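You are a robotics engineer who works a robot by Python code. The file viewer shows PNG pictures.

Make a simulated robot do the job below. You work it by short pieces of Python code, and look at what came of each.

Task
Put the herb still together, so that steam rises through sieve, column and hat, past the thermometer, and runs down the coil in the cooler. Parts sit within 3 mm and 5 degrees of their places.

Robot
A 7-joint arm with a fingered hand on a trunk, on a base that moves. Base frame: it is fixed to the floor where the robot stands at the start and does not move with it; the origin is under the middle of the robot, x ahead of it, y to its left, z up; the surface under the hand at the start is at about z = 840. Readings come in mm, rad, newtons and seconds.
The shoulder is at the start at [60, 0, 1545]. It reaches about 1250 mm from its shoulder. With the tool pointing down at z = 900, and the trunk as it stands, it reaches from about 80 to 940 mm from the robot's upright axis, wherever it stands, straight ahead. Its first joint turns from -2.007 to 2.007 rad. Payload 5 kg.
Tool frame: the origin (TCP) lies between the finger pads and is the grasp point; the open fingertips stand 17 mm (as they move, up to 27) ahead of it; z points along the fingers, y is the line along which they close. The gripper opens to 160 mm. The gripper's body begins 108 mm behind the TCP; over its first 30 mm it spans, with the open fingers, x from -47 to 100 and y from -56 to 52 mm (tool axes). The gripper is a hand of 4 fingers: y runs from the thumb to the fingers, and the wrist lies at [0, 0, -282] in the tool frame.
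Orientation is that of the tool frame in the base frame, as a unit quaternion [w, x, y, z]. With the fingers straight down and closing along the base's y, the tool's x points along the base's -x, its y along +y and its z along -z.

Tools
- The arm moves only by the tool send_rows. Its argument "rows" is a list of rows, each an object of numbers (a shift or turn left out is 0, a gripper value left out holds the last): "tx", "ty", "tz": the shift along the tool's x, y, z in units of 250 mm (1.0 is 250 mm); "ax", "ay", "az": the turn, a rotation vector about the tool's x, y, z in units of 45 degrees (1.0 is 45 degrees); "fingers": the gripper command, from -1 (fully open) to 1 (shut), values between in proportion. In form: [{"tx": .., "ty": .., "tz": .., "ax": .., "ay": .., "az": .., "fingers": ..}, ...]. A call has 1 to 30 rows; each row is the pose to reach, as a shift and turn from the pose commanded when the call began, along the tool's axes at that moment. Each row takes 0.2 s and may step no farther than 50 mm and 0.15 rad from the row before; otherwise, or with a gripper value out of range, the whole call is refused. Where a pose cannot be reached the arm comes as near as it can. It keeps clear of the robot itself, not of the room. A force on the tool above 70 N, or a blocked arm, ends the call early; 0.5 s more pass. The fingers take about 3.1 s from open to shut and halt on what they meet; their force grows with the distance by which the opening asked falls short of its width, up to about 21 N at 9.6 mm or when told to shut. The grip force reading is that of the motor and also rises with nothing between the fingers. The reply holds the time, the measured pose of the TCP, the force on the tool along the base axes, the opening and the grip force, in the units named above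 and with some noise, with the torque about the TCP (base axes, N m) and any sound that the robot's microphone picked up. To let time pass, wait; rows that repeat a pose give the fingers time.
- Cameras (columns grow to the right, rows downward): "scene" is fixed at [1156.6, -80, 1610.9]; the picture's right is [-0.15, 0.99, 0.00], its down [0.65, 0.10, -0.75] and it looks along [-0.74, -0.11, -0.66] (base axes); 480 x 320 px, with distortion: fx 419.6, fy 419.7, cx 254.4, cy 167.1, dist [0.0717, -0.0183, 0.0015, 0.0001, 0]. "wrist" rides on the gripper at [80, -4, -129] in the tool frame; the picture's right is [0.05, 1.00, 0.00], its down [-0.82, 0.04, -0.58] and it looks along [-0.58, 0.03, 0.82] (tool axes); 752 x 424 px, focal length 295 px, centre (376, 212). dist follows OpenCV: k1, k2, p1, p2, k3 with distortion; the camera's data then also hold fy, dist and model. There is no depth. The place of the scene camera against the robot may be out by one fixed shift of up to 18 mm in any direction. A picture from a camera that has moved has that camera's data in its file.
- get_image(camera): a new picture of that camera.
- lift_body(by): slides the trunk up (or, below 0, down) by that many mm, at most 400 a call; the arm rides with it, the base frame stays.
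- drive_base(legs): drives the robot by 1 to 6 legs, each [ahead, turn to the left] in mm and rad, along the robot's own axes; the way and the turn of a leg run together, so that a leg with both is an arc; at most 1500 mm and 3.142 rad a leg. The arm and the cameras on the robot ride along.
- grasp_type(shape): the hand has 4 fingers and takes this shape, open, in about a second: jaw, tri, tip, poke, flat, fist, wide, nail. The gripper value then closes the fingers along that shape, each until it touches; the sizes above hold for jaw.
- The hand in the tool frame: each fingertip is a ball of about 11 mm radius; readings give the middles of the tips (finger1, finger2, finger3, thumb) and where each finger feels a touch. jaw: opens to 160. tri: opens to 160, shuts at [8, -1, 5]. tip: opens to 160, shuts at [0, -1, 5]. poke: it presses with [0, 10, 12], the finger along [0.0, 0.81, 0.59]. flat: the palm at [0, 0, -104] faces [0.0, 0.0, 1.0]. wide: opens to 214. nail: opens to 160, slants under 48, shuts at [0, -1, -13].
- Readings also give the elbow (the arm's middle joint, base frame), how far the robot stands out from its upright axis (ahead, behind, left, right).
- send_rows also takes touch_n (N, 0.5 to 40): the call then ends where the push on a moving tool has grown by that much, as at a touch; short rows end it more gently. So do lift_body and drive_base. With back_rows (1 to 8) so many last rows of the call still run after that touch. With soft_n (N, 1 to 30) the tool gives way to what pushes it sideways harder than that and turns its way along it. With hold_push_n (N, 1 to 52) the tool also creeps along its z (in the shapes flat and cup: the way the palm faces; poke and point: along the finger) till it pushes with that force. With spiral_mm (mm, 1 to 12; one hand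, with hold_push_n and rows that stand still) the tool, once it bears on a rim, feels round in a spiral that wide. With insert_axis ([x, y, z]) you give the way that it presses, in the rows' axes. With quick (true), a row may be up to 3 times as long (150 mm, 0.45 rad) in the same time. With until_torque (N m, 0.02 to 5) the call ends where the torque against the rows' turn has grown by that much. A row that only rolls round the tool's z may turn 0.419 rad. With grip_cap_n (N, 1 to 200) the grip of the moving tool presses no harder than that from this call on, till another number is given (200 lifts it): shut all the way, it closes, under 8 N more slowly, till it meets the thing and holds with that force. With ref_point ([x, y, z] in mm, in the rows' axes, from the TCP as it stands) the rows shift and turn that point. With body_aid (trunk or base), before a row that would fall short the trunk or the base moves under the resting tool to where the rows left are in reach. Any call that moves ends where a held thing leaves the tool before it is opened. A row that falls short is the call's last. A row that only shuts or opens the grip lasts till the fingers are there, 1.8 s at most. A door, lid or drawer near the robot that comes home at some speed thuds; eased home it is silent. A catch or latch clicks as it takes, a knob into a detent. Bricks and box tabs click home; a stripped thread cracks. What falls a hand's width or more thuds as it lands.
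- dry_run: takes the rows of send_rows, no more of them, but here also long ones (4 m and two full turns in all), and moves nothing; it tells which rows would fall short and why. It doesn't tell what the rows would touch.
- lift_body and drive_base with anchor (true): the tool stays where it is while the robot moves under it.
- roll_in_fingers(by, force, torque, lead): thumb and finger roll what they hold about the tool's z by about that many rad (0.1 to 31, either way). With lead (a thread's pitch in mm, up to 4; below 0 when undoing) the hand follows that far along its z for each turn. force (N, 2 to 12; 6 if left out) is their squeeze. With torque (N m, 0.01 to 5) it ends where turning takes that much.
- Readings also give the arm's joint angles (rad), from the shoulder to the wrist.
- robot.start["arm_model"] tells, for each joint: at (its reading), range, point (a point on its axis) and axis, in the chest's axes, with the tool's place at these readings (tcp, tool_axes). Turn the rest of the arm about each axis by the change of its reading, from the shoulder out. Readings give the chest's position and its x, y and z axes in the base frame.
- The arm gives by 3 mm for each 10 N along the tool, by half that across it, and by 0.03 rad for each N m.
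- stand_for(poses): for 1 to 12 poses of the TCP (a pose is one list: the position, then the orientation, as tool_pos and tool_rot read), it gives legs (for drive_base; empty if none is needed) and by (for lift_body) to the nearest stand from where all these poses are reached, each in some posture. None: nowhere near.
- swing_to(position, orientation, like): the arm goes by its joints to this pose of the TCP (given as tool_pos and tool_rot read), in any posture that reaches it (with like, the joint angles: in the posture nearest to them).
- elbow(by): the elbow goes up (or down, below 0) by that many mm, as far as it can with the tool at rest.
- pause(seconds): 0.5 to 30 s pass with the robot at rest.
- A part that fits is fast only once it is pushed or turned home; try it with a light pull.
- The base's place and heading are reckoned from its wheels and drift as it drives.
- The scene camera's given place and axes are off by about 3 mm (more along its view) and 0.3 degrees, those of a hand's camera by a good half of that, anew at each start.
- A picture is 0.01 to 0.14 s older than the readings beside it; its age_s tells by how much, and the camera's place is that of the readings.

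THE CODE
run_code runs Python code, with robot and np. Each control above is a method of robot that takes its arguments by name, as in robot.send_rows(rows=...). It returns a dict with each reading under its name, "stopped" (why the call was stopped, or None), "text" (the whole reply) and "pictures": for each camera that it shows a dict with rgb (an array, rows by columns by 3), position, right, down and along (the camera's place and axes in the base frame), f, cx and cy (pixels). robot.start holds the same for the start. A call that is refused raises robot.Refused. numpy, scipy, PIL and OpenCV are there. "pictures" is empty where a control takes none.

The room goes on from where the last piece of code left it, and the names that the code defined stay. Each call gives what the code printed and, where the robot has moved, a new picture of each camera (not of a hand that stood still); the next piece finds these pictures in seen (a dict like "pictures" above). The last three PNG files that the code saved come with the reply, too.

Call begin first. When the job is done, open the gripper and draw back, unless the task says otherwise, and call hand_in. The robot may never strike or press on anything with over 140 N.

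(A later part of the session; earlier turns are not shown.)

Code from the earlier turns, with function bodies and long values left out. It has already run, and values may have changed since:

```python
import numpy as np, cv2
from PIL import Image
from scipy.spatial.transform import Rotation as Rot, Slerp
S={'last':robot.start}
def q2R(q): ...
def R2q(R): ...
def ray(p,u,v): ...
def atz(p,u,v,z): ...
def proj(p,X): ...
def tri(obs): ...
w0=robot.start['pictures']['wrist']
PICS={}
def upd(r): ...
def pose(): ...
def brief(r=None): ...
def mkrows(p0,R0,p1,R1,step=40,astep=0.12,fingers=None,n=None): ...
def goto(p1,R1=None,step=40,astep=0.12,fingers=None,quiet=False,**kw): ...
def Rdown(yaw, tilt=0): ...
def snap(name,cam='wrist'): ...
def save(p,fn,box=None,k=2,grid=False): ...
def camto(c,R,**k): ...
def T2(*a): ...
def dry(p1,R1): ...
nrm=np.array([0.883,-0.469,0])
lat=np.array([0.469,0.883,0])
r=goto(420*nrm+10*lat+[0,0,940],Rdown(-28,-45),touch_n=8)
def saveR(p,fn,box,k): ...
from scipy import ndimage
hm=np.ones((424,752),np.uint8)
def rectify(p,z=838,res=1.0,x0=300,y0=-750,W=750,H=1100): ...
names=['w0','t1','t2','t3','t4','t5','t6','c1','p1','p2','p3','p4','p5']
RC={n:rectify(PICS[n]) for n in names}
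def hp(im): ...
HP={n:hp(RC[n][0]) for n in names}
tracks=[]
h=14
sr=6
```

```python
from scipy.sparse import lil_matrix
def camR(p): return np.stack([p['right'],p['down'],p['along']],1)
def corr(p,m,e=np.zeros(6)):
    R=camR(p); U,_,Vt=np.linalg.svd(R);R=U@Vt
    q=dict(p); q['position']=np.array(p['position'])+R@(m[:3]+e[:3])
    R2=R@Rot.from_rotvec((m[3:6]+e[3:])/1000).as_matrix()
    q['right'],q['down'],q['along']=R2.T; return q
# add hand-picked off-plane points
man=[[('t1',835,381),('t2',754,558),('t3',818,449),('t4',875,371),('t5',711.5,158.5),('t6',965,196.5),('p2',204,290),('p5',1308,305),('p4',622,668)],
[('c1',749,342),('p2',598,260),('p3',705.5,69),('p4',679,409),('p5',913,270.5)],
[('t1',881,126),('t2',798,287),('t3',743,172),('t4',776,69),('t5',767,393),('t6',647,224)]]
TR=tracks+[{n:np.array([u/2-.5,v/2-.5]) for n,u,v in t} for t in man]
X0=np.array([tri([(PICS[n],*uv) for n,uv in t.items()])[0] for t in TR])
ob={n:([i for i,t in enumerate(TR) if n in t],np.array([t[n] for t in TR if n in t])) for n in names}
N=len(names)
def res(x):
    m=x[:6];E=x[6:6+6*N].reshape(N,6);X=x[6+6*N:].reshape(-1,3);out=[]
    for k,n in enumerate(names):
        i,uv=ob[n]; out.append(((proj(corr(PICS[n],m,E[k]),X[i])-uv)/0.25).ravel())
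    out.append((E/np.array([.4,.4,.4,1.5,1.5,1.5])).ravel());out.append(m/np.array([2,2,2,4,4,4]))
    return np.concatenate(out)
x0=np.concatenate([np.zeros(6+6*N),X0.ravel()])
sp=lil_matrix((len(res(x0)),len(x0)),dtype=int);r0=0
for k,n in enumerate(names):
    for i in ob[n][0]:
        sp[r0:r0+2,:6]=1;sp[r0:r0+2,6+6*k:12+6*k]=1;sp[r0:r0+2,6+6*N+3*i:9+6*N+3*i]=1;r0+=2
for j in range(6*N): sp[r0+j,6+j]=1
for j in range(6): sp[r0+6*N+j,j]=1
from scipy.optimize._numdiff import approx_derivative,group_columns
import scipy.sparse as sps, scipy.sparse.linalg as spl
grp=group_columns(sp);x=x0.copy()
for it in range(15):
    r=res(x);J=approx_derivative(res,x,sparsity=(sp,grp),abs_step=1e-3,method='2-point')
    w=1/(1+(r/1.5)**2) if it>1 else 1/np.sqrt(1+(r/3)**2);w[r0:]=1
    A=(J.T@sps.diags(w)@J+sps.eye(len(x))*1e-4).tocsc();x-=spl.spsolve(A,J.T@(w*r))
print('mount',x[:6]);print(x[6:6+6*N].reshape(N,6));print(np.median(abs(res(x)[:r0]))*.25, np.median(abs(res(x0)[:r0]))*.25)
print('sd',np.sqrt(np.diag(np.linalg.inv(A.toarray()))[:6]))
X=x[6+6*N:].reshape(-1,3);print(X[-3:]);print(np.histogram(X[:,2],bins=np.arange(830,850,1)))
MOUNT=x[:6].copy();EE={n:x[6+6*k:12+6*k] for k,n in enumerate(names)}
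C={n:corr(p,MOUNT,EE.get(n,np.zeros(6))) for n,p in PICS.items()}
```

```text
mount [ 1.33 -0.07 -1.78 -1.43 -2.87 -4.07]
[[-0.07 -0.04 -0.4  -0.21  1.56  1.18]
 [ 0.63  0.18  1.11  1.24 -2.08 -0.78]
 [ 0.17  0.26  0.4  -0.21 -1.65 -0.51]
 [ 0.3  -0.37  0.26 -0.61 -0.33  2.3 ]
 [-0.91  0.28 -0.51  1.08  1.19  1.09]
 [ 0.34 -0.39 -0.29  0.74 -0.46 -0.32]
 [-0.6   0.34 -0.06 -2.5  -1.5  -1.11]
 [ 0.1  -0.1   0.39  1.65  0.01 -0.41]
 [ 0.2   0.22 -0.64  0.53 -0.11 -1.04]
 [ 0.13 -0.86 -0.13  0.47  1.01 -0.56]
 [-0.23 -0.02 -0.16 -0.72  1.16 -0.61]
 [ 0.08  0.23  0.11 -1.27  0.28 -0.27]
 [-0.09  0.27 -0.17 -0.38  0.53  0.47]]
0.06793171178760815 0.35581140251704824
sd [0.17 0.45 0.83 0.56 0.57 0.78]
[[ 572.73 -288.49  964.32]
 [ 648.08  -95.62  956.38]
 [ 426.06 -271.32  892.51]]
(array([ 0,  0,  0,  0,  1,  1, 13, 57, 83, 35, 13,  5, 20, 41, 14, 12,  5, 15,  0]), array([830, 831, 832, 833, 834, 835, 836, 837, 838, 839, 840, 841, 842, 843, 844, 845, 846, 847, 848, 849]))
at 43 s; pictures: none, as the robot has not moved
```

```python
from scipy.optimize import minimize
def snap(name,cam='wrist'):
    p=robot.get_image(camera=cam)['pictures'][cam]; p['tool']=pose(); PICS[name]=p
    C[name]=corr(p,MOUNT) if cam=='wrist' else p
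    return C[name]
def circ(c,r,n=72,ax=(0,0,1)):
    t=np.linspace(0,2*np.pi,n,endpoint=False); ax=np.array(ax,float);ax/=np.linalg.norm(ax)
    e1=np.cross([0,1,0],ax);e1/=np.linalg.norm(e1);e2=np.cross(ax,e1)
    return np.array(c)+r*(np.outer(np.cos(t),e1)+np.outer(np.sin(t),e2))
def samp(im,uv):
    return cv2.remap(im,uv[:,0:1].astype(np.float32),uv[:,1:2].astype(np.float32),cv2.INTER_CUBIC)[:,0]
def smp(im,uv):
    return np.stack([ndimage.map_coordinates(im[...,c],[uv[:,1],uv[:,0]],order=1,mode='nearest') for c in range(3)],1)
def fitcirc(ns,c,r,fixz=False,fixr=False,usemask=True):
    ims={n:cv2.GaussianBlur(C[n]['rgb'].astype(np.float32),(0,0),0.6) for n in ns}
    def f(x):
        s=0
        for n in ns:
            uv=proj(C[n],circ([x[0],x[1],c[2] if fixz else x[2]],r if fixr else x[3]));t=np.roll(uv,-1,0)-np.roll(uv,1,0);nn=np.stack([t[:,1],-t[:,0]],1);nn/=np.linalg.norm(nn,axis=1)[:,None]
            g=np.linalg.norm(smp(ims[n],uv+.6*nn)-smp(ims[n],uv-.6*nn),axis=1)
            s+=np.sqrt(g+5).mean()
        return -s/len(ns)
    x0=np.array([*c,r],float);o=minimize(f,x0,method='Nelder-Mead',options=dict(initial_simplex=np.vstack([x0,x0+0.7*np.eye(4)]),xatol=.01,fatol=1e-4))
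    x=o.x
    if fixz:x[2]=c[2]
    if fixr:x[3]=r
    return x
def overlay(ns,circs,fn,ctr=None,half=45,k=5,cols=3,lines=()):
    tiles=[]
    for n in ns:
        p=C[n];u,v=np.round(proj(p,circs[0][:3] if ctr is None else ctr)[0]).astype(int)
        im=cv2.copyMakeBorder(p['rgb'],200,200,200,200,cv2.BORDER_CONSTANT)[v+200-half:v+200+half,u+200-half:u+200+half]
        I=cv2.resize(im,None,fx=k,fy=k,interpolation=cv2.INTER_CUBIC)
        for j,cc in enumerate(circs):
            uv=(proj(p,circ(cc[:3],cc[3],36,cc[4:7] if len(cc)>4 else (0,0,1)))-[u-half,v-half]+.5)*k-.5
            for a in uv: cv2.circle(I,(int(round(a[0])),int(round(a[1]))),1,[(0,255,255),(0,255,0),(255,0,255),(60,60,255),(255,255,255)][j%5],-1)
        for L in lines:
            uv=(proj(p,np.array(L,float))-[u-half,v-half]+.5)*k-.5
            cv2.polylines(I,[np.round(uv).astype(np.int32)],False,(0,255,0),1)
        cv2.putText(I,n,(5,15),0,.5,(255,255,255),1);tiles.append(I)
    while len(tiles)%cols: tiles.append(tiles[0]*0)
    Image.fromarray(np.vstack([np.hstack(tiles[i:i+cols]) for i in range(0,len(tiles),cols)])).save(fn)
def T2(*a): return tri([(C[n],u/2-.5,v/2-.5) for n,u,v in a])
pc,_=T2(('p1',760,285),('p2',957,295),('p3',821,422),('p5',551,211));print(pc,_)
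print(np.linalg.norm(atz(C['p1'],345,142,pc[2])-atz(C['p1'],415,143,pc[2]))/2)
pot=fitcirc(['p1','p2','p3','p4','p5'],pc,32);print('pot',pot)
cc,_=T2(('c1',752,362),('p2',556,317),('p4',660,474),('p5',962,316));print(cc,_)
r_=np.linalg.norm(atz(C['c1'],320.5,180,cc[2])-atz(C['c1'],431,180,cc[2]))/2
cool=fitcirc(['c1','p2','p4','p5','p1'],cc,r_);print('cool',cool)
sock=fitcirc(['c1','p2','p3','p4','p5'],[648,-95.6,956],12);print(sock)
sock2=fitcirc(['c1','p2','p3','p4','p5'],[648,-95.6,956],8);print(sock2)
overlay(['p1','p2','p3','p4','p5','s2'],[pot],'a.png',half=50)
overlay(['c1','p2','p3','p4','p5','p1'],[sock,sock2,cool],'b.png',half=62,k=4)
```

```text
[732.23  64.67 980.46] [1.18, 1.96, 1.95, 1.28]
34.392792243883584
pot [729.49  62.03 988.2   30.26]
[ 647.25  -97.09 1028.61] [2.3, 0.76, 0.98, 2.55]
cool [ 647.27  -96.66 1032.3    43.42]
[648.16 -95.19 958.37  10.96]
[648.22 -95.08 959.03   7.5 ]
at 43 s; pictures: a.png, b.png
```

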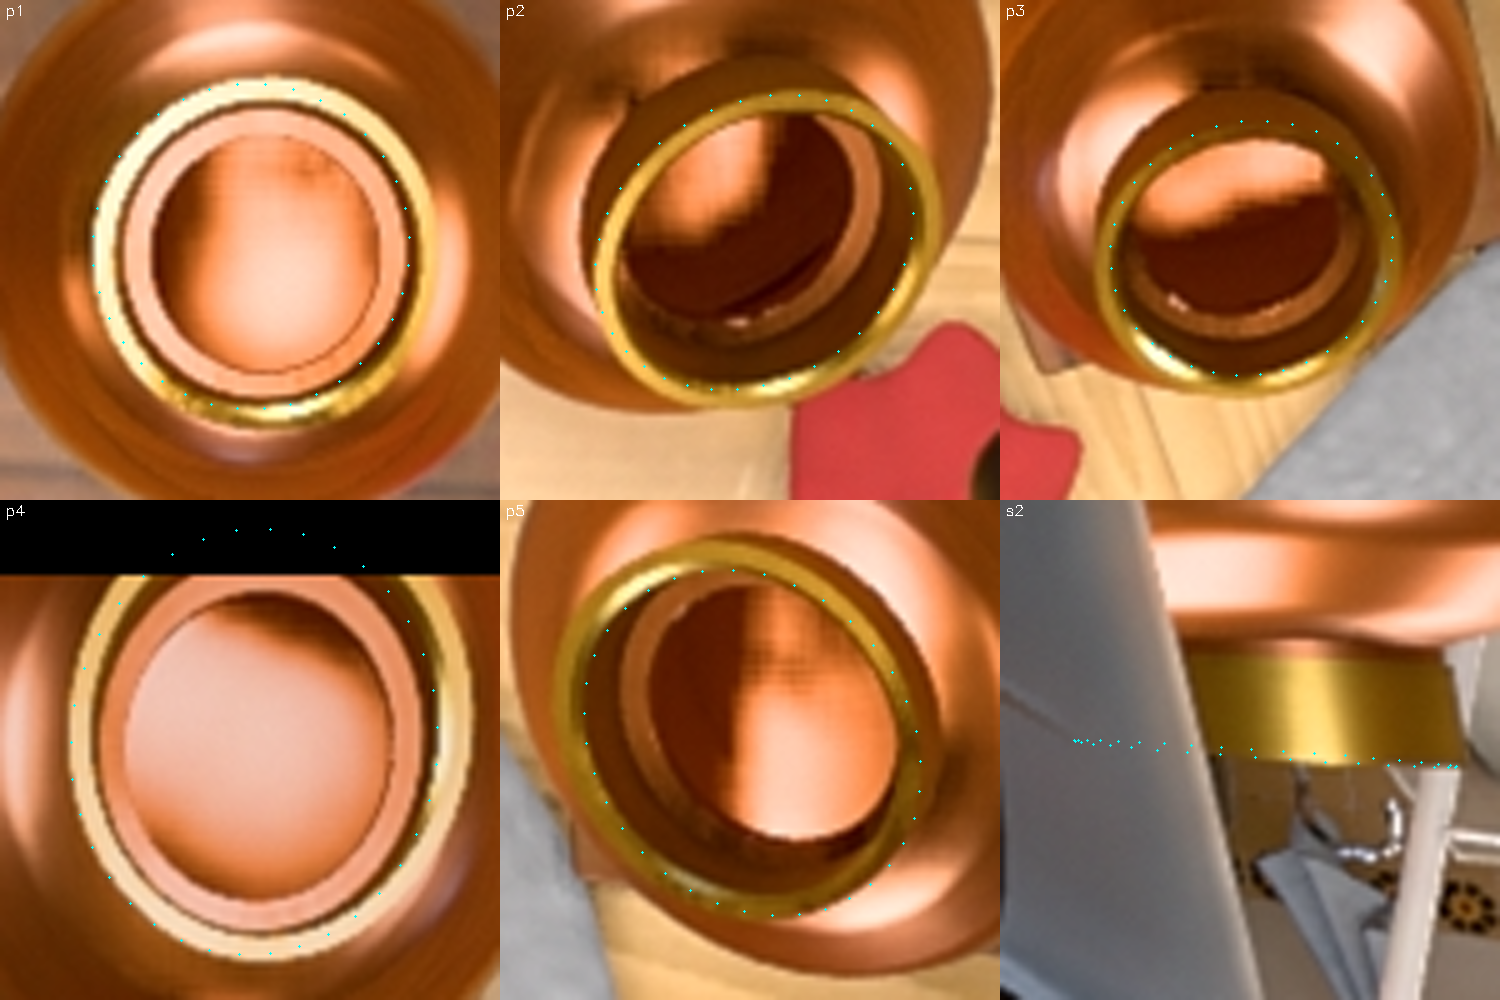

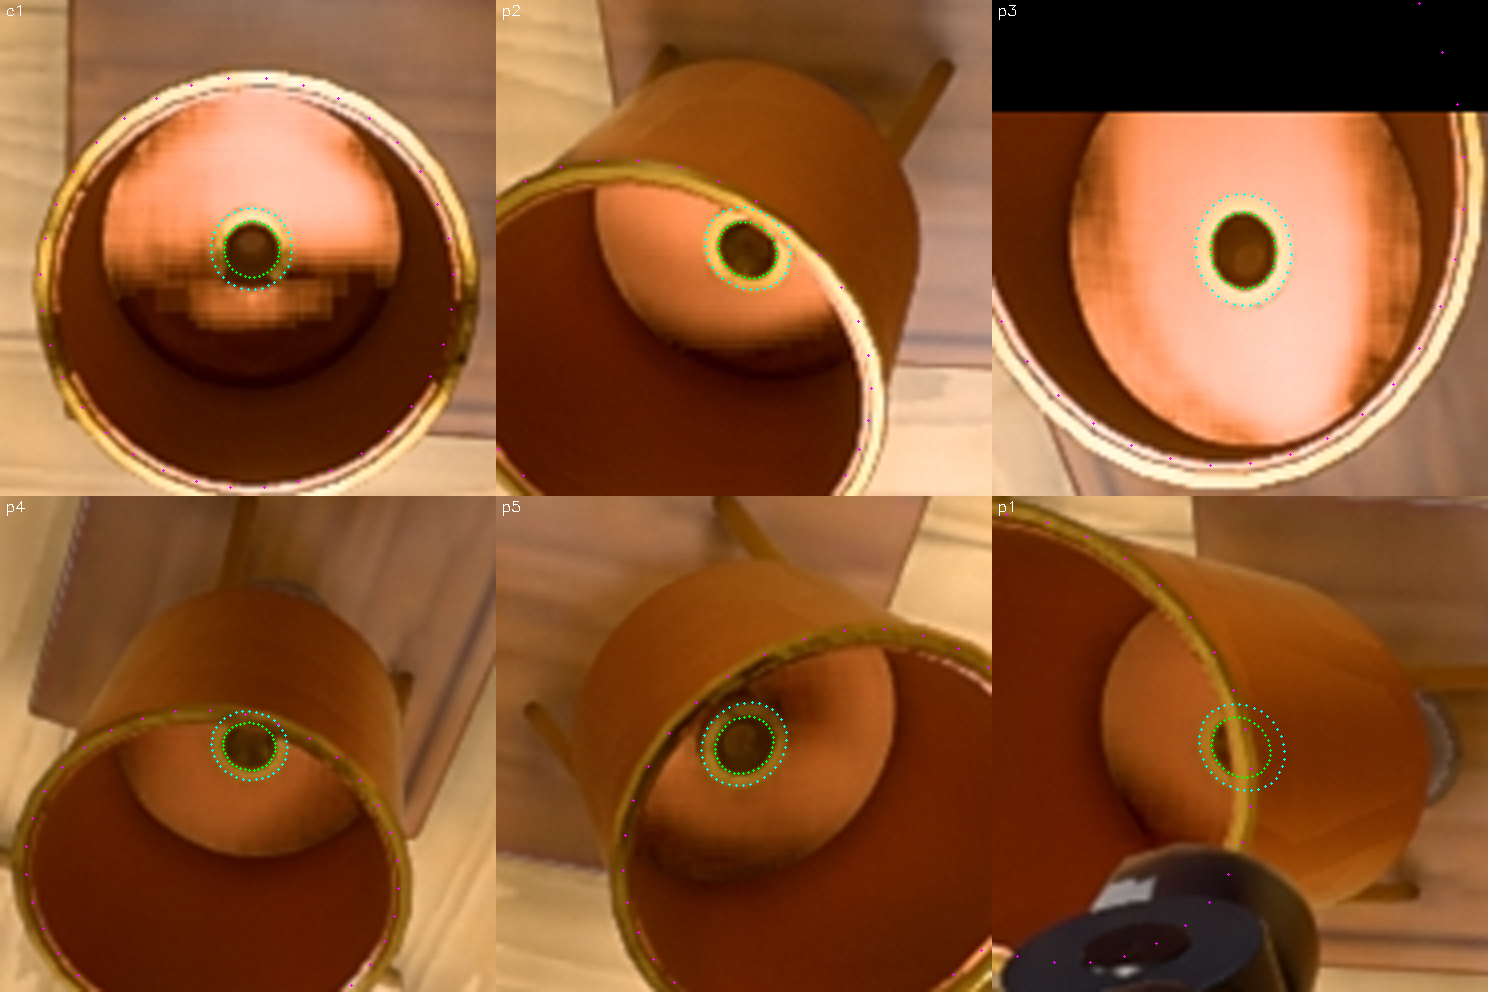

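```python
P5=['p1','p2','p3','p4','p5']
for c,r in [([731,64,988],32.5),([731,64,988],28.5),([731,64,968],23),([731,64,972],23),([731,64,970],28)]:
    print(c,r,fitcirc(P5,c,r))
po=fitcirc(P5,[731,64,988],32.5);pi_=fitcirc(P5,[731,64,988],28.5);pl=fitcirc(P5,[731,64,970],23.5)
overlay(P5+['s2'],[po,pi_,pl],'a.png',half=50)
for r in (42.5,46.5): print('cool',fitcirc(['c1','p2','p4','p5','p1'],[648.2,-95.1,1032],r))
print('floor',fitcirc(['c1','p2','p4','p5','p3'],[648.2,-95.1,940],42))
TT=['t1','t2','t3','t4','t5','t6']
sv=fitcirc(TT+['c1'],[465.4,-204.1,845],25);print('sieve',sv)
kn=fitcirc(TT,[465.4,-204.1,888],5.5);print('knob',kn)
th=fitcirc(TT,[426.1,-271.3,892.5],15);print('therm',th)
fu=fitcirc(TT+['c1'],[483,-346.5,1004],12.5);print('funnel',fu)
ht=fitcirc(TT,[572.7,-288.5,964.3],11);print('hat top',ht)
hh=fitcirc(TT,[572.7,-288.5,964.3],3.5);print('hat hole',hh)
co=fitcirc(TT[1:],[386.8,-371.6,955],27.5);print('col',co)
ci=fitcirc(TT[1:],[386.8,-371.6,955],24.5);print('col',ci)
overlay(TT,[co,ci],'b.png',half=50)
overlay(TT,[sv,kn,th],'c.png',half=62,k=4,ctr=[446,-237,870])
```

```text
[731, 64, 988] 32.5 [732.11  63.73 988.88  32.99]
[731, 64, 988] 28.5 [731.81  63.74 986.33  29.14]
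[731, 64, 968] 23 [732.6   63.97 965.18  23.97]
[731, 64, 972] 23 [732.6   63.97 965.17  23.97]
[731, 64, 970] 28 [732.49  64.   968.35  28.43]
cool [ 647.71  -94.61 1035.56   42.37]
cool [ 648.58  -94.72 1032.47   45.32]
floor [647.9  -96.01 940.85  42.74]
sieve [ 465.56 -205.    845.36   26.93]
knob [ 465.64 -205.07  889.47    4.87]
therm [ 426.56 -271.5   894.3    15.88]
funnel [ 483.22 -346.62 1004.63   13.61]
hat top [ 572.77 -288.48  964.92   12.21]
hat hole [ 572.56 -288.37  964.52    3.38]
col [ 386.33 -368.97  963.57   24.76]
col [ 385.54 -370.15  962.7    25.68]
at 43 s; pictures: a.png, b.png, c.png
```

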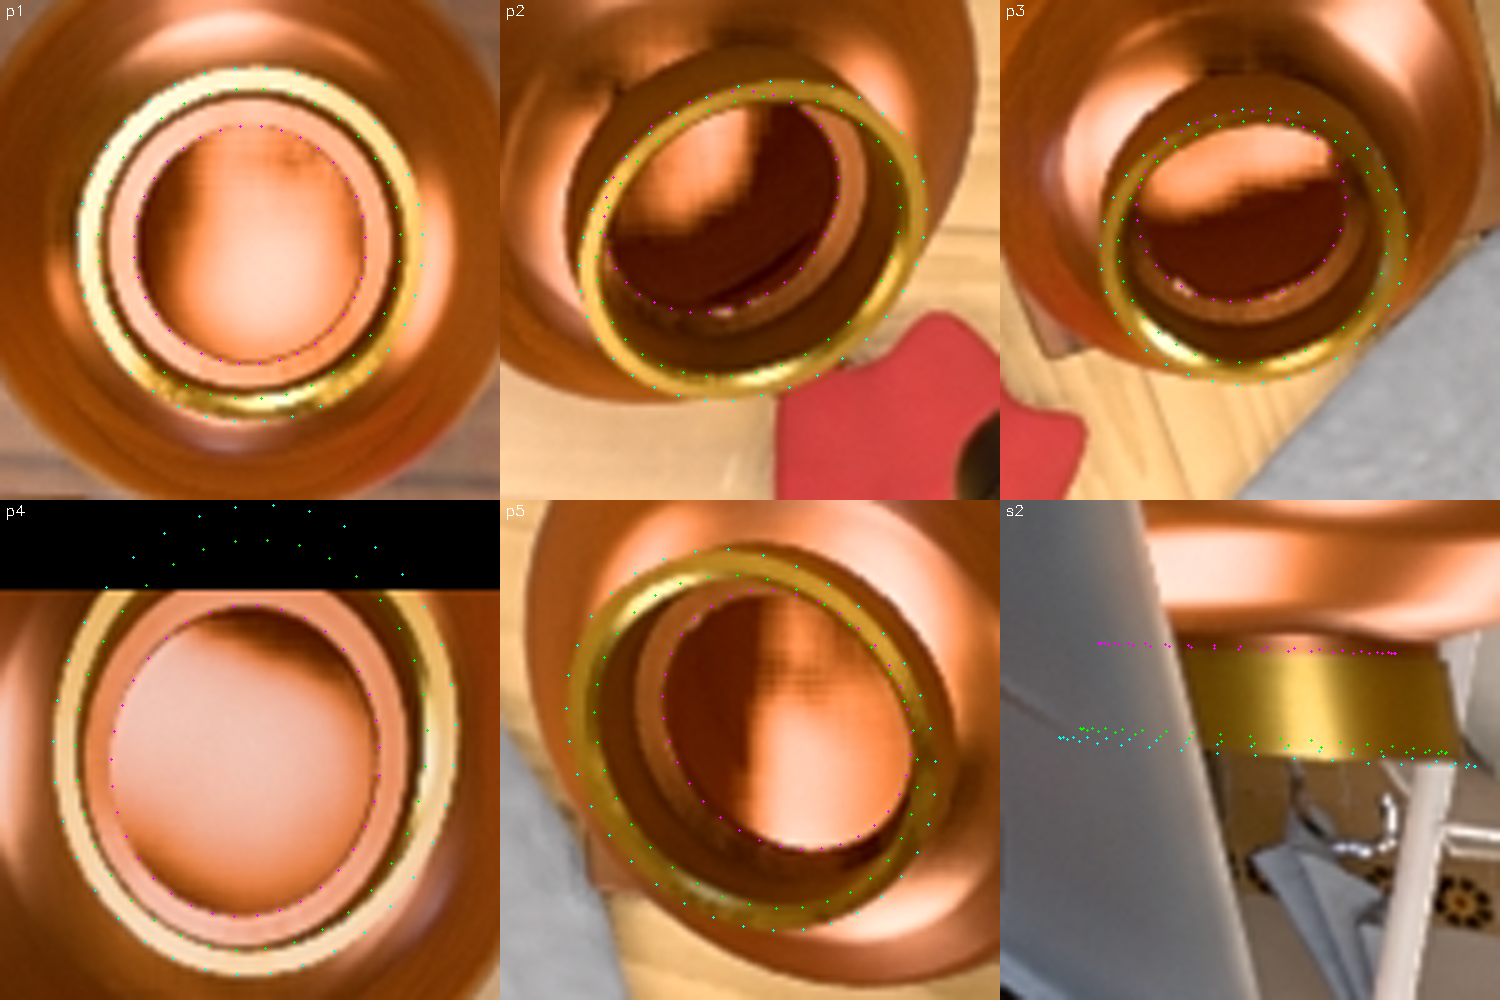

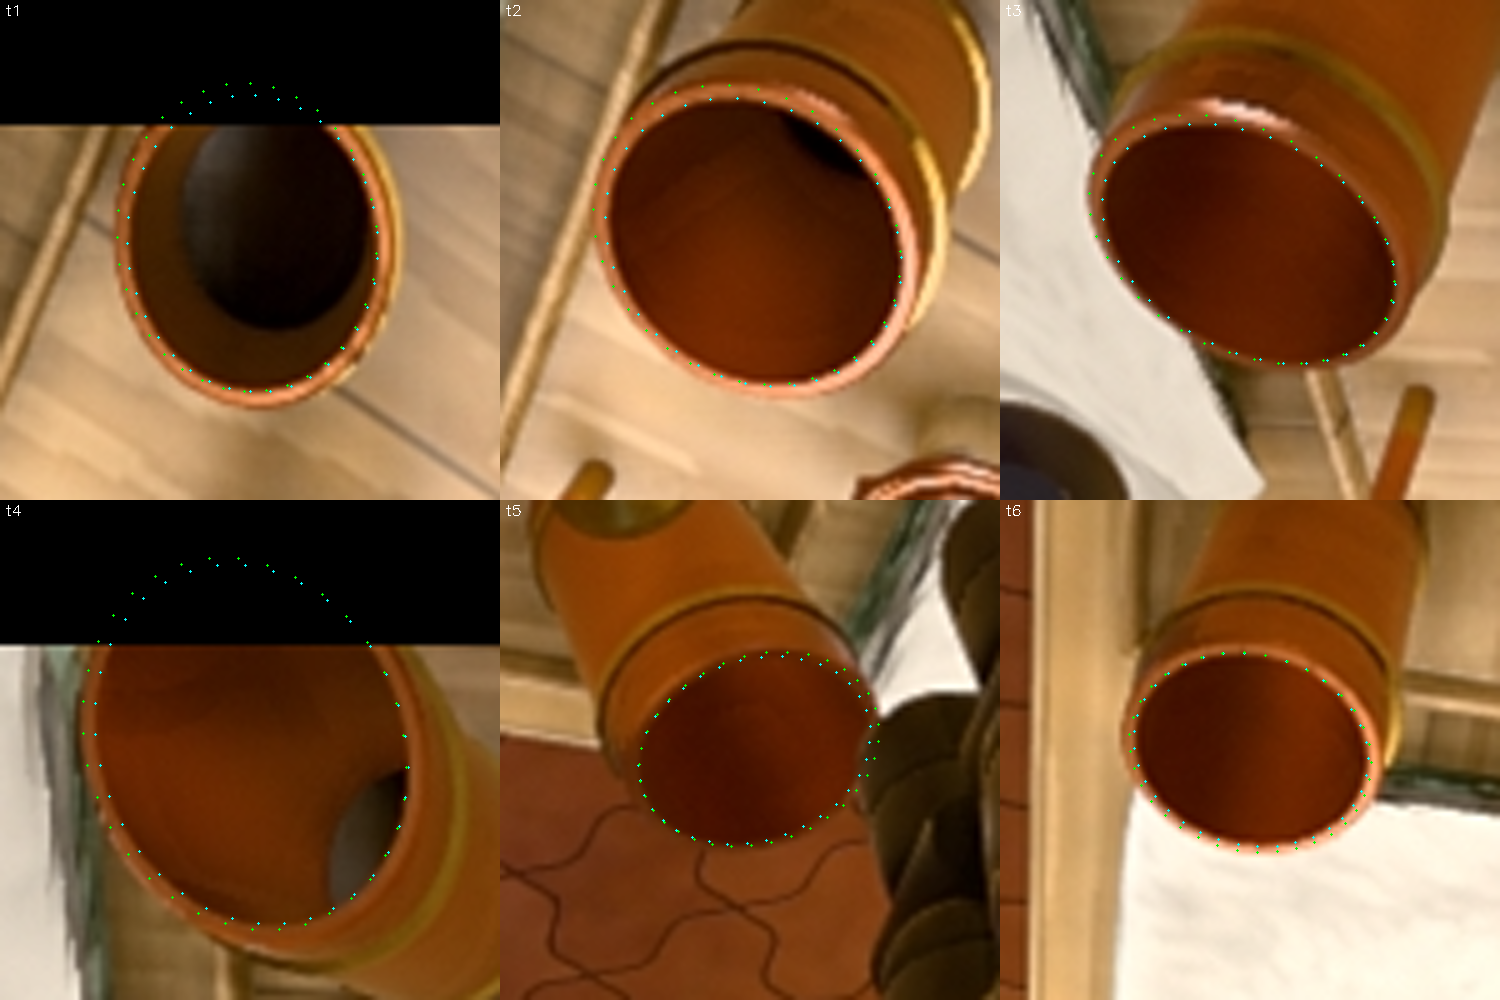

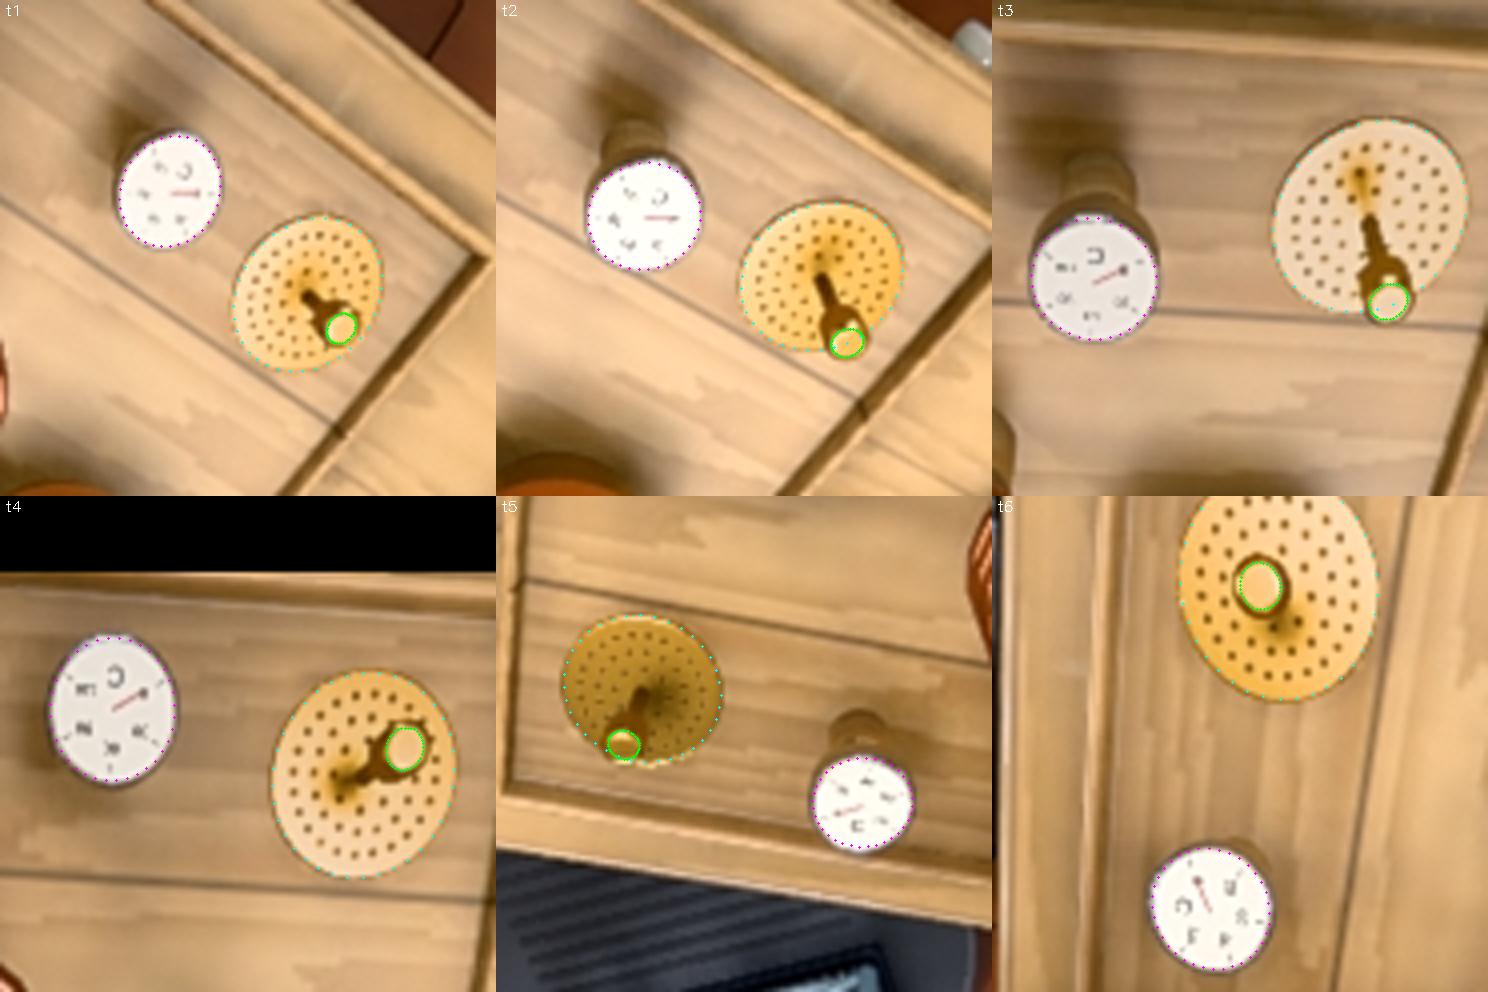

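```python
def rz(n,xy,u,v):
    o,d=ray(C[n],u,v); t=((np.array(xy)-o[:2])@d[:2])/(d[:2]@d[:2]); P=o+t*d
    e=np.array([-d[1],d[0]])/np.linalg.norm(d[:2]); return round(float((P[:2]-xy)@e),1),round(float(P[2]),1)
def z5(n,xy,x0,y0,pts):
    print([rz(n,np.array(xy),x0+a/5-.5,y0+b/5-.5) for a,b in pts])
print('sieve');z5('s2',(465.6,-205.05),200,80,[(1020,260),(1049,260),(992,355),(1070,358),(990,415),(1069,420)])
print('therm');z5('s2',(426.5,-271.5),200,80,[(522,130),(651,145),(512,262),(643,275),(565,295),(587,295),(465,355),(672,375),(463,410),(668,428)])
print('coil');z5('s2',(483.2,-346.6),200,80,[(397,315),(392,430),(415,455),(508,460),(318,565),(577,560),(305,715),(566,697),(410,900),(436,900),(372,933),(459,935),(367,1015),(455,1018),(340,1057),(470,1062)])
z5('s1',(483.2,-346.6),260,80,[(550,335),(677,338),(547,458),(673,462),(570,470),(652,475),(490,580),(718,560),(558,905),(632,907),(555,983),(630,985),(530,1017),(648,1020)])
print('hat');z5('s2',(572.7,-288.4),200,80,[(760,398),(995,402),(757,470),(993,480),(708,530),(1035,545),(703,580),(1040,592),(817,735),(912,740),(813,884),(907,887)])
print('col');z5('s1',(386.3,-369.0),260,80,[(155,160),(443,195),(138,250),(450,290),(130,400),(432,420),(95,665),(422,688),(100,780),(408,795)])
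print('pot');z5('s2',(732.4,63.9),0,0,[(739*5,292*5),(736*5,270*5)])
print(T2(('t1',618,203),('t2',524,342),('t3',567,317),('t4',570,322),('s2',479,317),('t6',836,420),('p5',1405,288)))
```

```text
sieve
[(-2.0, 861.4), (2.9, 861.3), (-6.3, 878.6), (6.9, 879.0), (-6.2, 889.2), (7.0, 889.9)]
therm
[(-10.4, 845.9), (11.1, 845.0), (-10.0, 869.4), (11.4, 868.6), (-1.1, 873.7), (2.5, 873.2), (-16.0, 886.7), (17.4, 885.7), (-15.5, 895.9), (17.4, 895.0)]
coil
[(-16.3, 846.5), (-14.8, 873.0), (-9.5, 877.8), (10.4, 876.3), (-26.8, 905.1), (27.2, 897.8), (-26.1, 937.2), (27.3, 928.9), (-1.5, 974.4), (3.8, 974.2), (-8.4, 981.6), (9.1, 981.3), (-7.8, 998.3), (9.8, 998.5), (-12.2, 1006.8), (13.7, 1007.4)]
[(-16.0, 843.9), (15.0, 843.4), (-15.3, 875.1), (15.1, 874.8), (-9.6, 877.7), (10.1, 878.2), (-27.3, 906.0), (26.5, 898.9), (-7.8, 980.9), (9.1, 980.6), (-7.7, 998.4), (9.3, 998.1), (-13.0, 1006.1), (13.7, 1005.6)]
hat
[(-31.3, 842.0), (30.1, 839.9), (-31.0, 861.5), (30.3, 861.0), (-42.5, 878.6), (41.6, 878.4), (-42.9, 891.7), (43.2, 890.7), (-11.9, 929.2), (12.1, 929.4), (-11.0, 966.4), (12.4, 966.1)]
col
[(-27.0, 847.4), (27.3, 846.0), (-28.4, 865.7), (29.8, 865.5), (-27.2, 894.4), (27.9, 891.8), (-28.7, 943.4), (29.1, 943.1), (-26.0, 963.4), (27.8, 962.8)]
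pot
[(30.3, 986.7), (30.6, 962.9)]
(array([ 495.18, -451.48,  844.89]), [1.16, 0.53, 0.57, 1.29, 0.24, 1.34, 0.69])
at 43 s; pictures: none, as the robot has not moved
```

```python
def goto(p1,R1=None,step=40,astep=0.12,fingers=None,quiet=False,**kw):
    if R1 is None: R1=pose()[1]
    for it in range(6):
        p0,R0=pose()
        rows=mkrows(p0,R0,p1,R1,step,astep,fingers)
        r=upd(robot.send_rows(rows=rows[:30],**kw))
        if len(rows)<=30 or r['stopped']: break
    ex=[l for l in r['text'].split('\n') if not l.startswith(KNOWN)]
    if ex: print('!!',ex)
    if not quiet: brief(r)
    err=np.linalg.norm(pose()[0]-p1)
    if err>8 and not kw.get('touch_n'): raise RuntimeError('off by %.1f'%err)
    return r
KNOWN=('time_s','tool_pos','tool_rot','ft_force','torque','finger_gap','finger_force','shape','fingertips:','joint','elbow','trunk travel','robot x','stands out','chest')
def meas(n=4):
    P=[];Q=[];F=[];T=[]
    for i in range(n):
        r=robot.pause(seconds=0.5);P.append(r['tool_pos']);Q.append(q2R(r['tool_rot']));F.append(r['ft_force']);T.append(r['torque'])
    r=dict(r);r['tool_pos']=np.mean(P,0).round(2).tolist();r['tool_rot']=R2q(Rot.from_matrix(np.array(Q)).mean().as_matrix());r['ft_force']=np.mean(F,0).round(2).tolist();r['torque']=np.mean(T,0).round(3).tolist()
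    S['sd']=np.std(P,0);return upd(r)
def fine(p,R,tol=0.4,n=3,**kw):
    for i in range(n):
        meas(); p0,R0=pose()
        if np.linalg.norm(p0-p)<tol and Rot.from_matrix(R0.T@R).magnitude()<0.004: break
        goto(p,R,quiet=True,**kw)
    else: meas()
    brief()
p,R=pose()
goto(p+[0,0,110],R,step=25)
goto([465.6,-205,1080],Rdown(-28,0),astep=0.08)
r=upd(robot.grasp_type(shape='tip'));print(r['text'])
meas(8);brief();print(S['sd'])
for g in (0,0.5,0.7):
    r=upd(robot.send_rows(rows=[dict(fingers=g)]*3));print(g,r['finger_gap'],r['finger_force'],r['fingertips'])
```

```text
!! ['out of reach, approached as far as the arm can: row 5 (row 5: joint 4 at its end (1 is at the shoulder); short by 8.0 mm and 0.0 rad)']
t 44.8 pos [377.1, -188.6, 1041.2] z [0.624, -0.333, -0.707] y [0.471, 0.882, -0.0] F [0.5, 0.2, 0.5] T [-0.03, -0.02, 0.04] gap 160.1 gf 0.1 stop None
Traceback (most recent call last):
  File "code15", line 30, in <module>
    goto(p+[0,0,110],R,step=25)
    ~~~~^^^^^^^^^^^^^^^^^^^^^^^
  File "code15", line 13, in goto
    if err>8 and not kw.get('touch_n'): raise RuntimeError('off by %.1f'%err)
                                        ^^^^^^^^^^^^^^^^^^^^^^^^^^^^^^^^^^^^^
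RuntimeError: off by 8.3
at 45 s; pictures: scene, wrist
```

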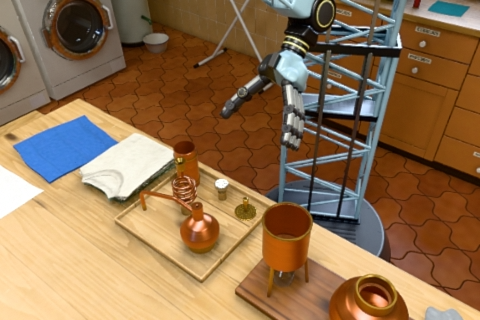

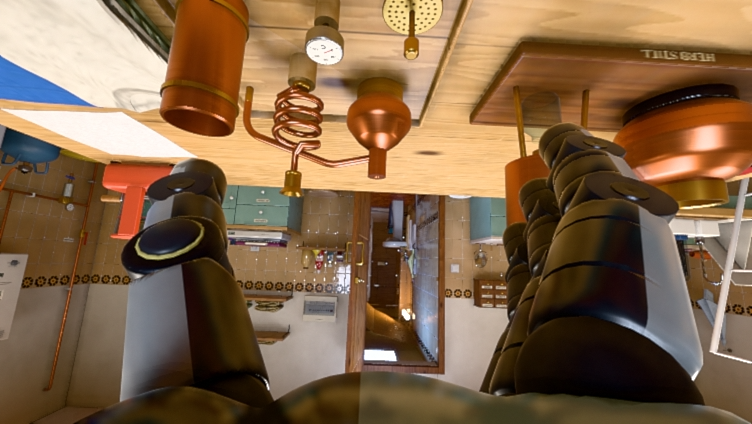

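```python
goto([390,-190,1050],Rdown(-28,-15),astep=0.08)
goto([465.6,-205,1080],Rdown(-28,0),astep=0.08)
r=upd(robot.grasp_type(shape='tip'));print(r['text'])
meas(8);brief();print(S['sd'])
for g in (0,0.7,0.5):
    r=upd(robot.send_rows(rows=[dict(fingers=g)]*3));print(g,r['finger_gap'],r['finger_force'],r['fingertips'])
```

```text
t 46.7 pos [389.7, -190.4, 1050.8] z [0.233, -0.122, -0.965] y [0.472, 0.882, 0.003] F [-0.4, -1.0, 0.4] T [-0.01, 0.0, -0.01] gap 160.1 gf 0.0 stop None
t 47.9 pos [465.9, -205.2, 1080.3] z [-0.004, -0.001, -1.0] y [0.47, 0.883, -0.003] F [-0.5, 0.3, 0.4] T [0.03, 0.02, -0.02] gap 160.1 gf 0.0 stop None
time_s: 48.8
tool_pos: [466.1, -204.9, 1080.0]
tool_rot: [-0.001, 0.241, 0.971, 0.0]
ft_force: [-0.7, -0.1, -0.3]
torque: [0.0, 0.0, 0.0]
finger_gap: 160.1
finger_force: 0.0
shape: tip
fingertips: [[29.5, 121.4, -11.9], [0.2, 90.3, 5.6], [-30.2, 122.9, -12.9], [0.2, -92.9, 2.6]]
joint angles: [0.478, 0.946, 0.014, 2.234, 0.354, -0.038, -1.908]
elbow: [443.6, -198.0, 1823.5]
trunk travel left (down, up): [-923.0, 67.0]
robot x, y, heading: [-0.5, 1.4, -0.003]
stands out: [567.0, 310.0, 350.0, 350.0]
chest position: [0.7, -0.3, 1566.9]
chest axes: [[1.0, 0.0001, 0.0], [-0.0001, 1.0, 0.0001], [0.0, -0.0001, 1.0]]
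t 52.8 pos [466.09, -205.0, 1079.9] z [-0.002, -0.002, -1.0] y [0.468, 0.884, -0.003] F [0.18, -0.51, -0.01] T [0.001, 0.005, 0.005] gap 160.1 gf 0.0 stop None
[0.03 0.   0.  ]
0 79.8 0.1 [[30.8, 124.0, -14.6], [-0.5, 49.9, 5.8], [-29.7, 122.5, -11.4], [-0.3, -52.2, 3.9]]
0.7 25.2 0.0 [[30.3, 122.7, -12.7], [0.1, 22.3, 5.9], [-30.1, 124.5, -15.3], [0.1, -25.7, 3.9]]
0.5 40.2 0.0 [[30.3, 122.7, -12.7], [0.0, 31.3, 7.2], [-30.1, 124.5, -15.3], [0.5, -32.0, 4.2]]
at 59 s; pictures: scene, wrist
```

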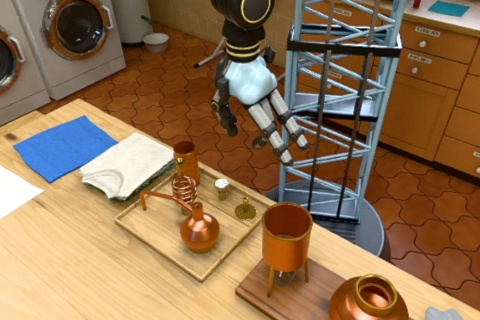

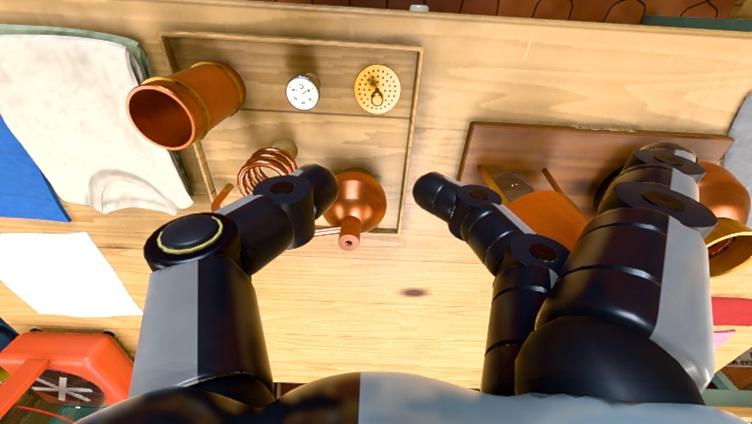

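```python
def meas(n=1):
    r=robot.pause(seconds=0.6 if n==1 else n*0.5);return upd(r)
def fine(p,R,tol=0.4,n=3,**kw):
    p=np.array(p,float)
    for i in range(n):
        meas(); p0,R0=pose()
        if np.linalg.norm(p0-p)<tol and Rot.from_matrix(R0.T@R).magnitude()<0.004: break
        goto(p,R,quiet=True,**kw)
    else: meas()
    brief()
R=Rdown(-28,0)
SV=np.array([465.6,-205.05,0])
g=SV+R[:,1]*1.0
goto(g+[0,0,940],R,step=25); fine(g+[0,0,930],R)
p=snap('g1'); print(fitcirc(['g1'],[465.6,-205,845.4],26.9,fixz=True))
goto(g+[0,0,888],R,step=10,touch_n=4); fine(g+[0,0,888],R)
p=snap('g2'); print(fitcirc(['g2'],[465.6,-205,845.4],26.9,fixz=True))
overlay(['g1','g2'],[sv,kn],'a.png',half=90,k=4,cols=2,ctr=[465.6,-205,875])
```

```text
t 60.8 pos [468.0, -203.1, 940.4] z [-0.004, 0.001, -1.0] y [0.47, 0.883, -0.001] F [-0.2, -0.1, -0.8] T [0.0, 0.01, 0.0] gap 40.2 gf 0.1 stop None
t 65.4 pos [465.0, -205.3, 931.4] z [0.004, -0.001, -1.0] y [0.47, 0.883, 0.001] F [-0.8, -0.1, 0.4] T [0.01, -0.03, 0.02] gap 40.2 gf 0.0 stop None
[ 467.11 -205.96  845.4    28.3 ]
t 67.7 pos [466.6, -203.2, 888.7] z [-0.004, -0.001, -1.0] y [0.468, 0.884, -0.003] F [0.7, -1.0, 0.0] T [0.02, 0.08, 0.02] gap 40.2 gf 0.1 stop None
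t 71.6 pos [465.8, -203.3, 888.1] z [-0.002, 0.0, -1.0] y [0.473, 0.881, -0.0] F [-0.4, -0.7, -0.4] T [0.01, -0.01, 0.02] gap 40.2 gf 0.0 stop None
[ 466.78 -205.78  845.4    27.83]
at 72 s; pictures: scene, wrist, a.png
```

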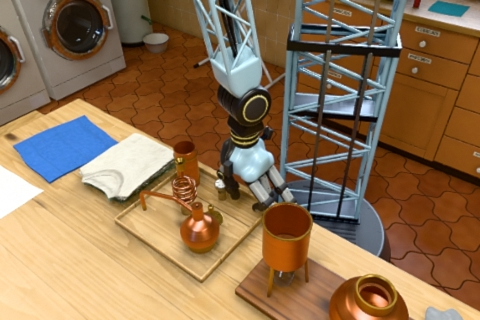

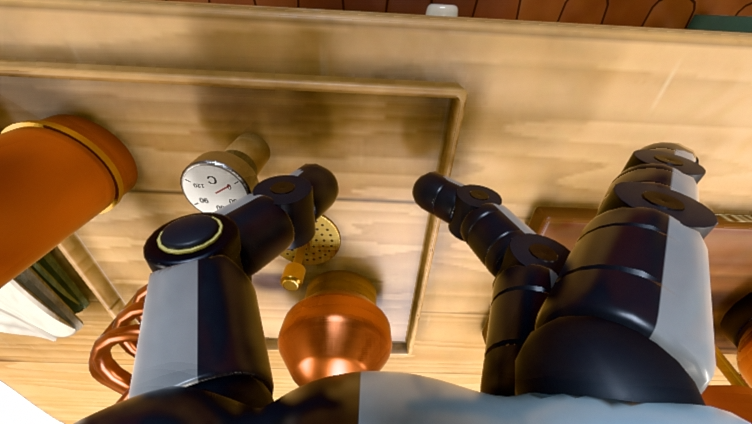

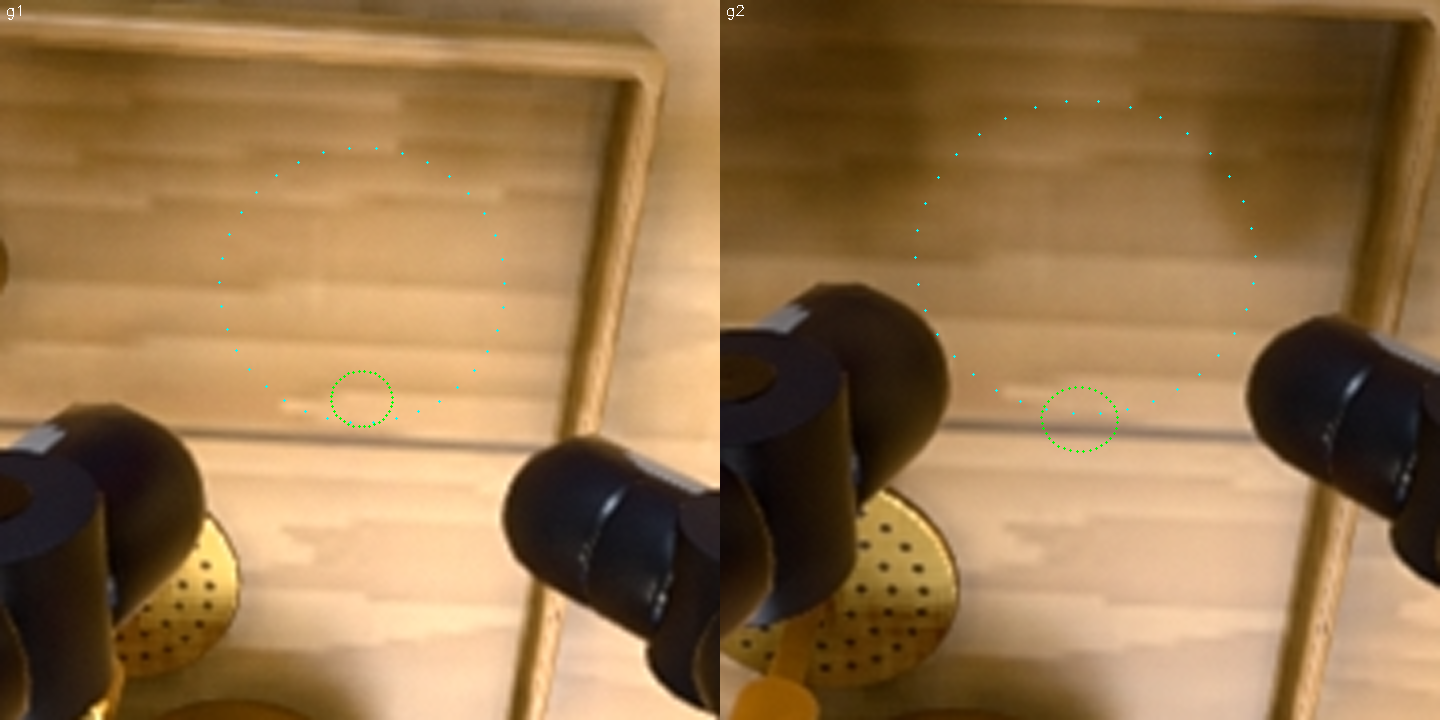

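```python
print(S['last']['text'])
goto(g+[0,0,1000],R,step=15)
p=snap('u1');save(p,'a.png')
goto(g+[0,-30,1070],R,step=15)
p=snap('u2');save(p,'b.png')
save(snap('sc1','scene'),'c.png',(100,120,420,320),4)
```

```text
time_s: 71.6
tool_pos: [465.8, -203.3, 888.1]
tool_rot: [-0.001, 0.244, 0.97, 0.0]
ft_force: [-0.4, -0.7, -0.4]
mean force: [0.22, -0.08, 0.2]
torque: [0.01, -0.01, 0.02]
finger_gap: 40.2
finger_force: 0.0
shape: tip
fingertips: [[30.3, 122.7, -12.7], [0.0, 31.3, 7.2], [-30.1, 124.5, -15.3], [0.5, -32.0, 4.2]]
joint angles: [0.532, 1.356, 0.065, 1.97, 0.328, -0.194, -1.918]
elbow: [492.7, -253.2, 1631.0]
trunk travel left (down, up): [-923.0, 67.0]
robot x, y, heading: [-0.5, 1.4, -0.003]
stands out: [579.0, 310.0, 350.0, 350.0]
chest position: [0.2, 0.3, 1566.4]
chest axes: [[1.0, 0.0, -0.0001], [0.0, 1.0, 0.0001], [0.0001, -0.0001, 1.0]]
t 73.6 pos [466.8, -205.9, 1002.0] z [0.002, -0.0, -1.0] y [0.468, 0.884, 0.0] F [-1.1, -0.4, -0.6] T [0.01, -0.02, -0.04] gap 40.2 gf 0.1 stop None
t 75.1 pos [466.2, -234.6, 1067.1] z [0.0, 0.002, -1.0] y [0.468, 0.884, 0.002] F [0.3, -0.2, 0.6] T [0.02, 0.04, 0.01] gap 40.2 gf 0.0 stop None
at 75 s; pictures: scene, wrist, a.png, b.png, c.png
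```

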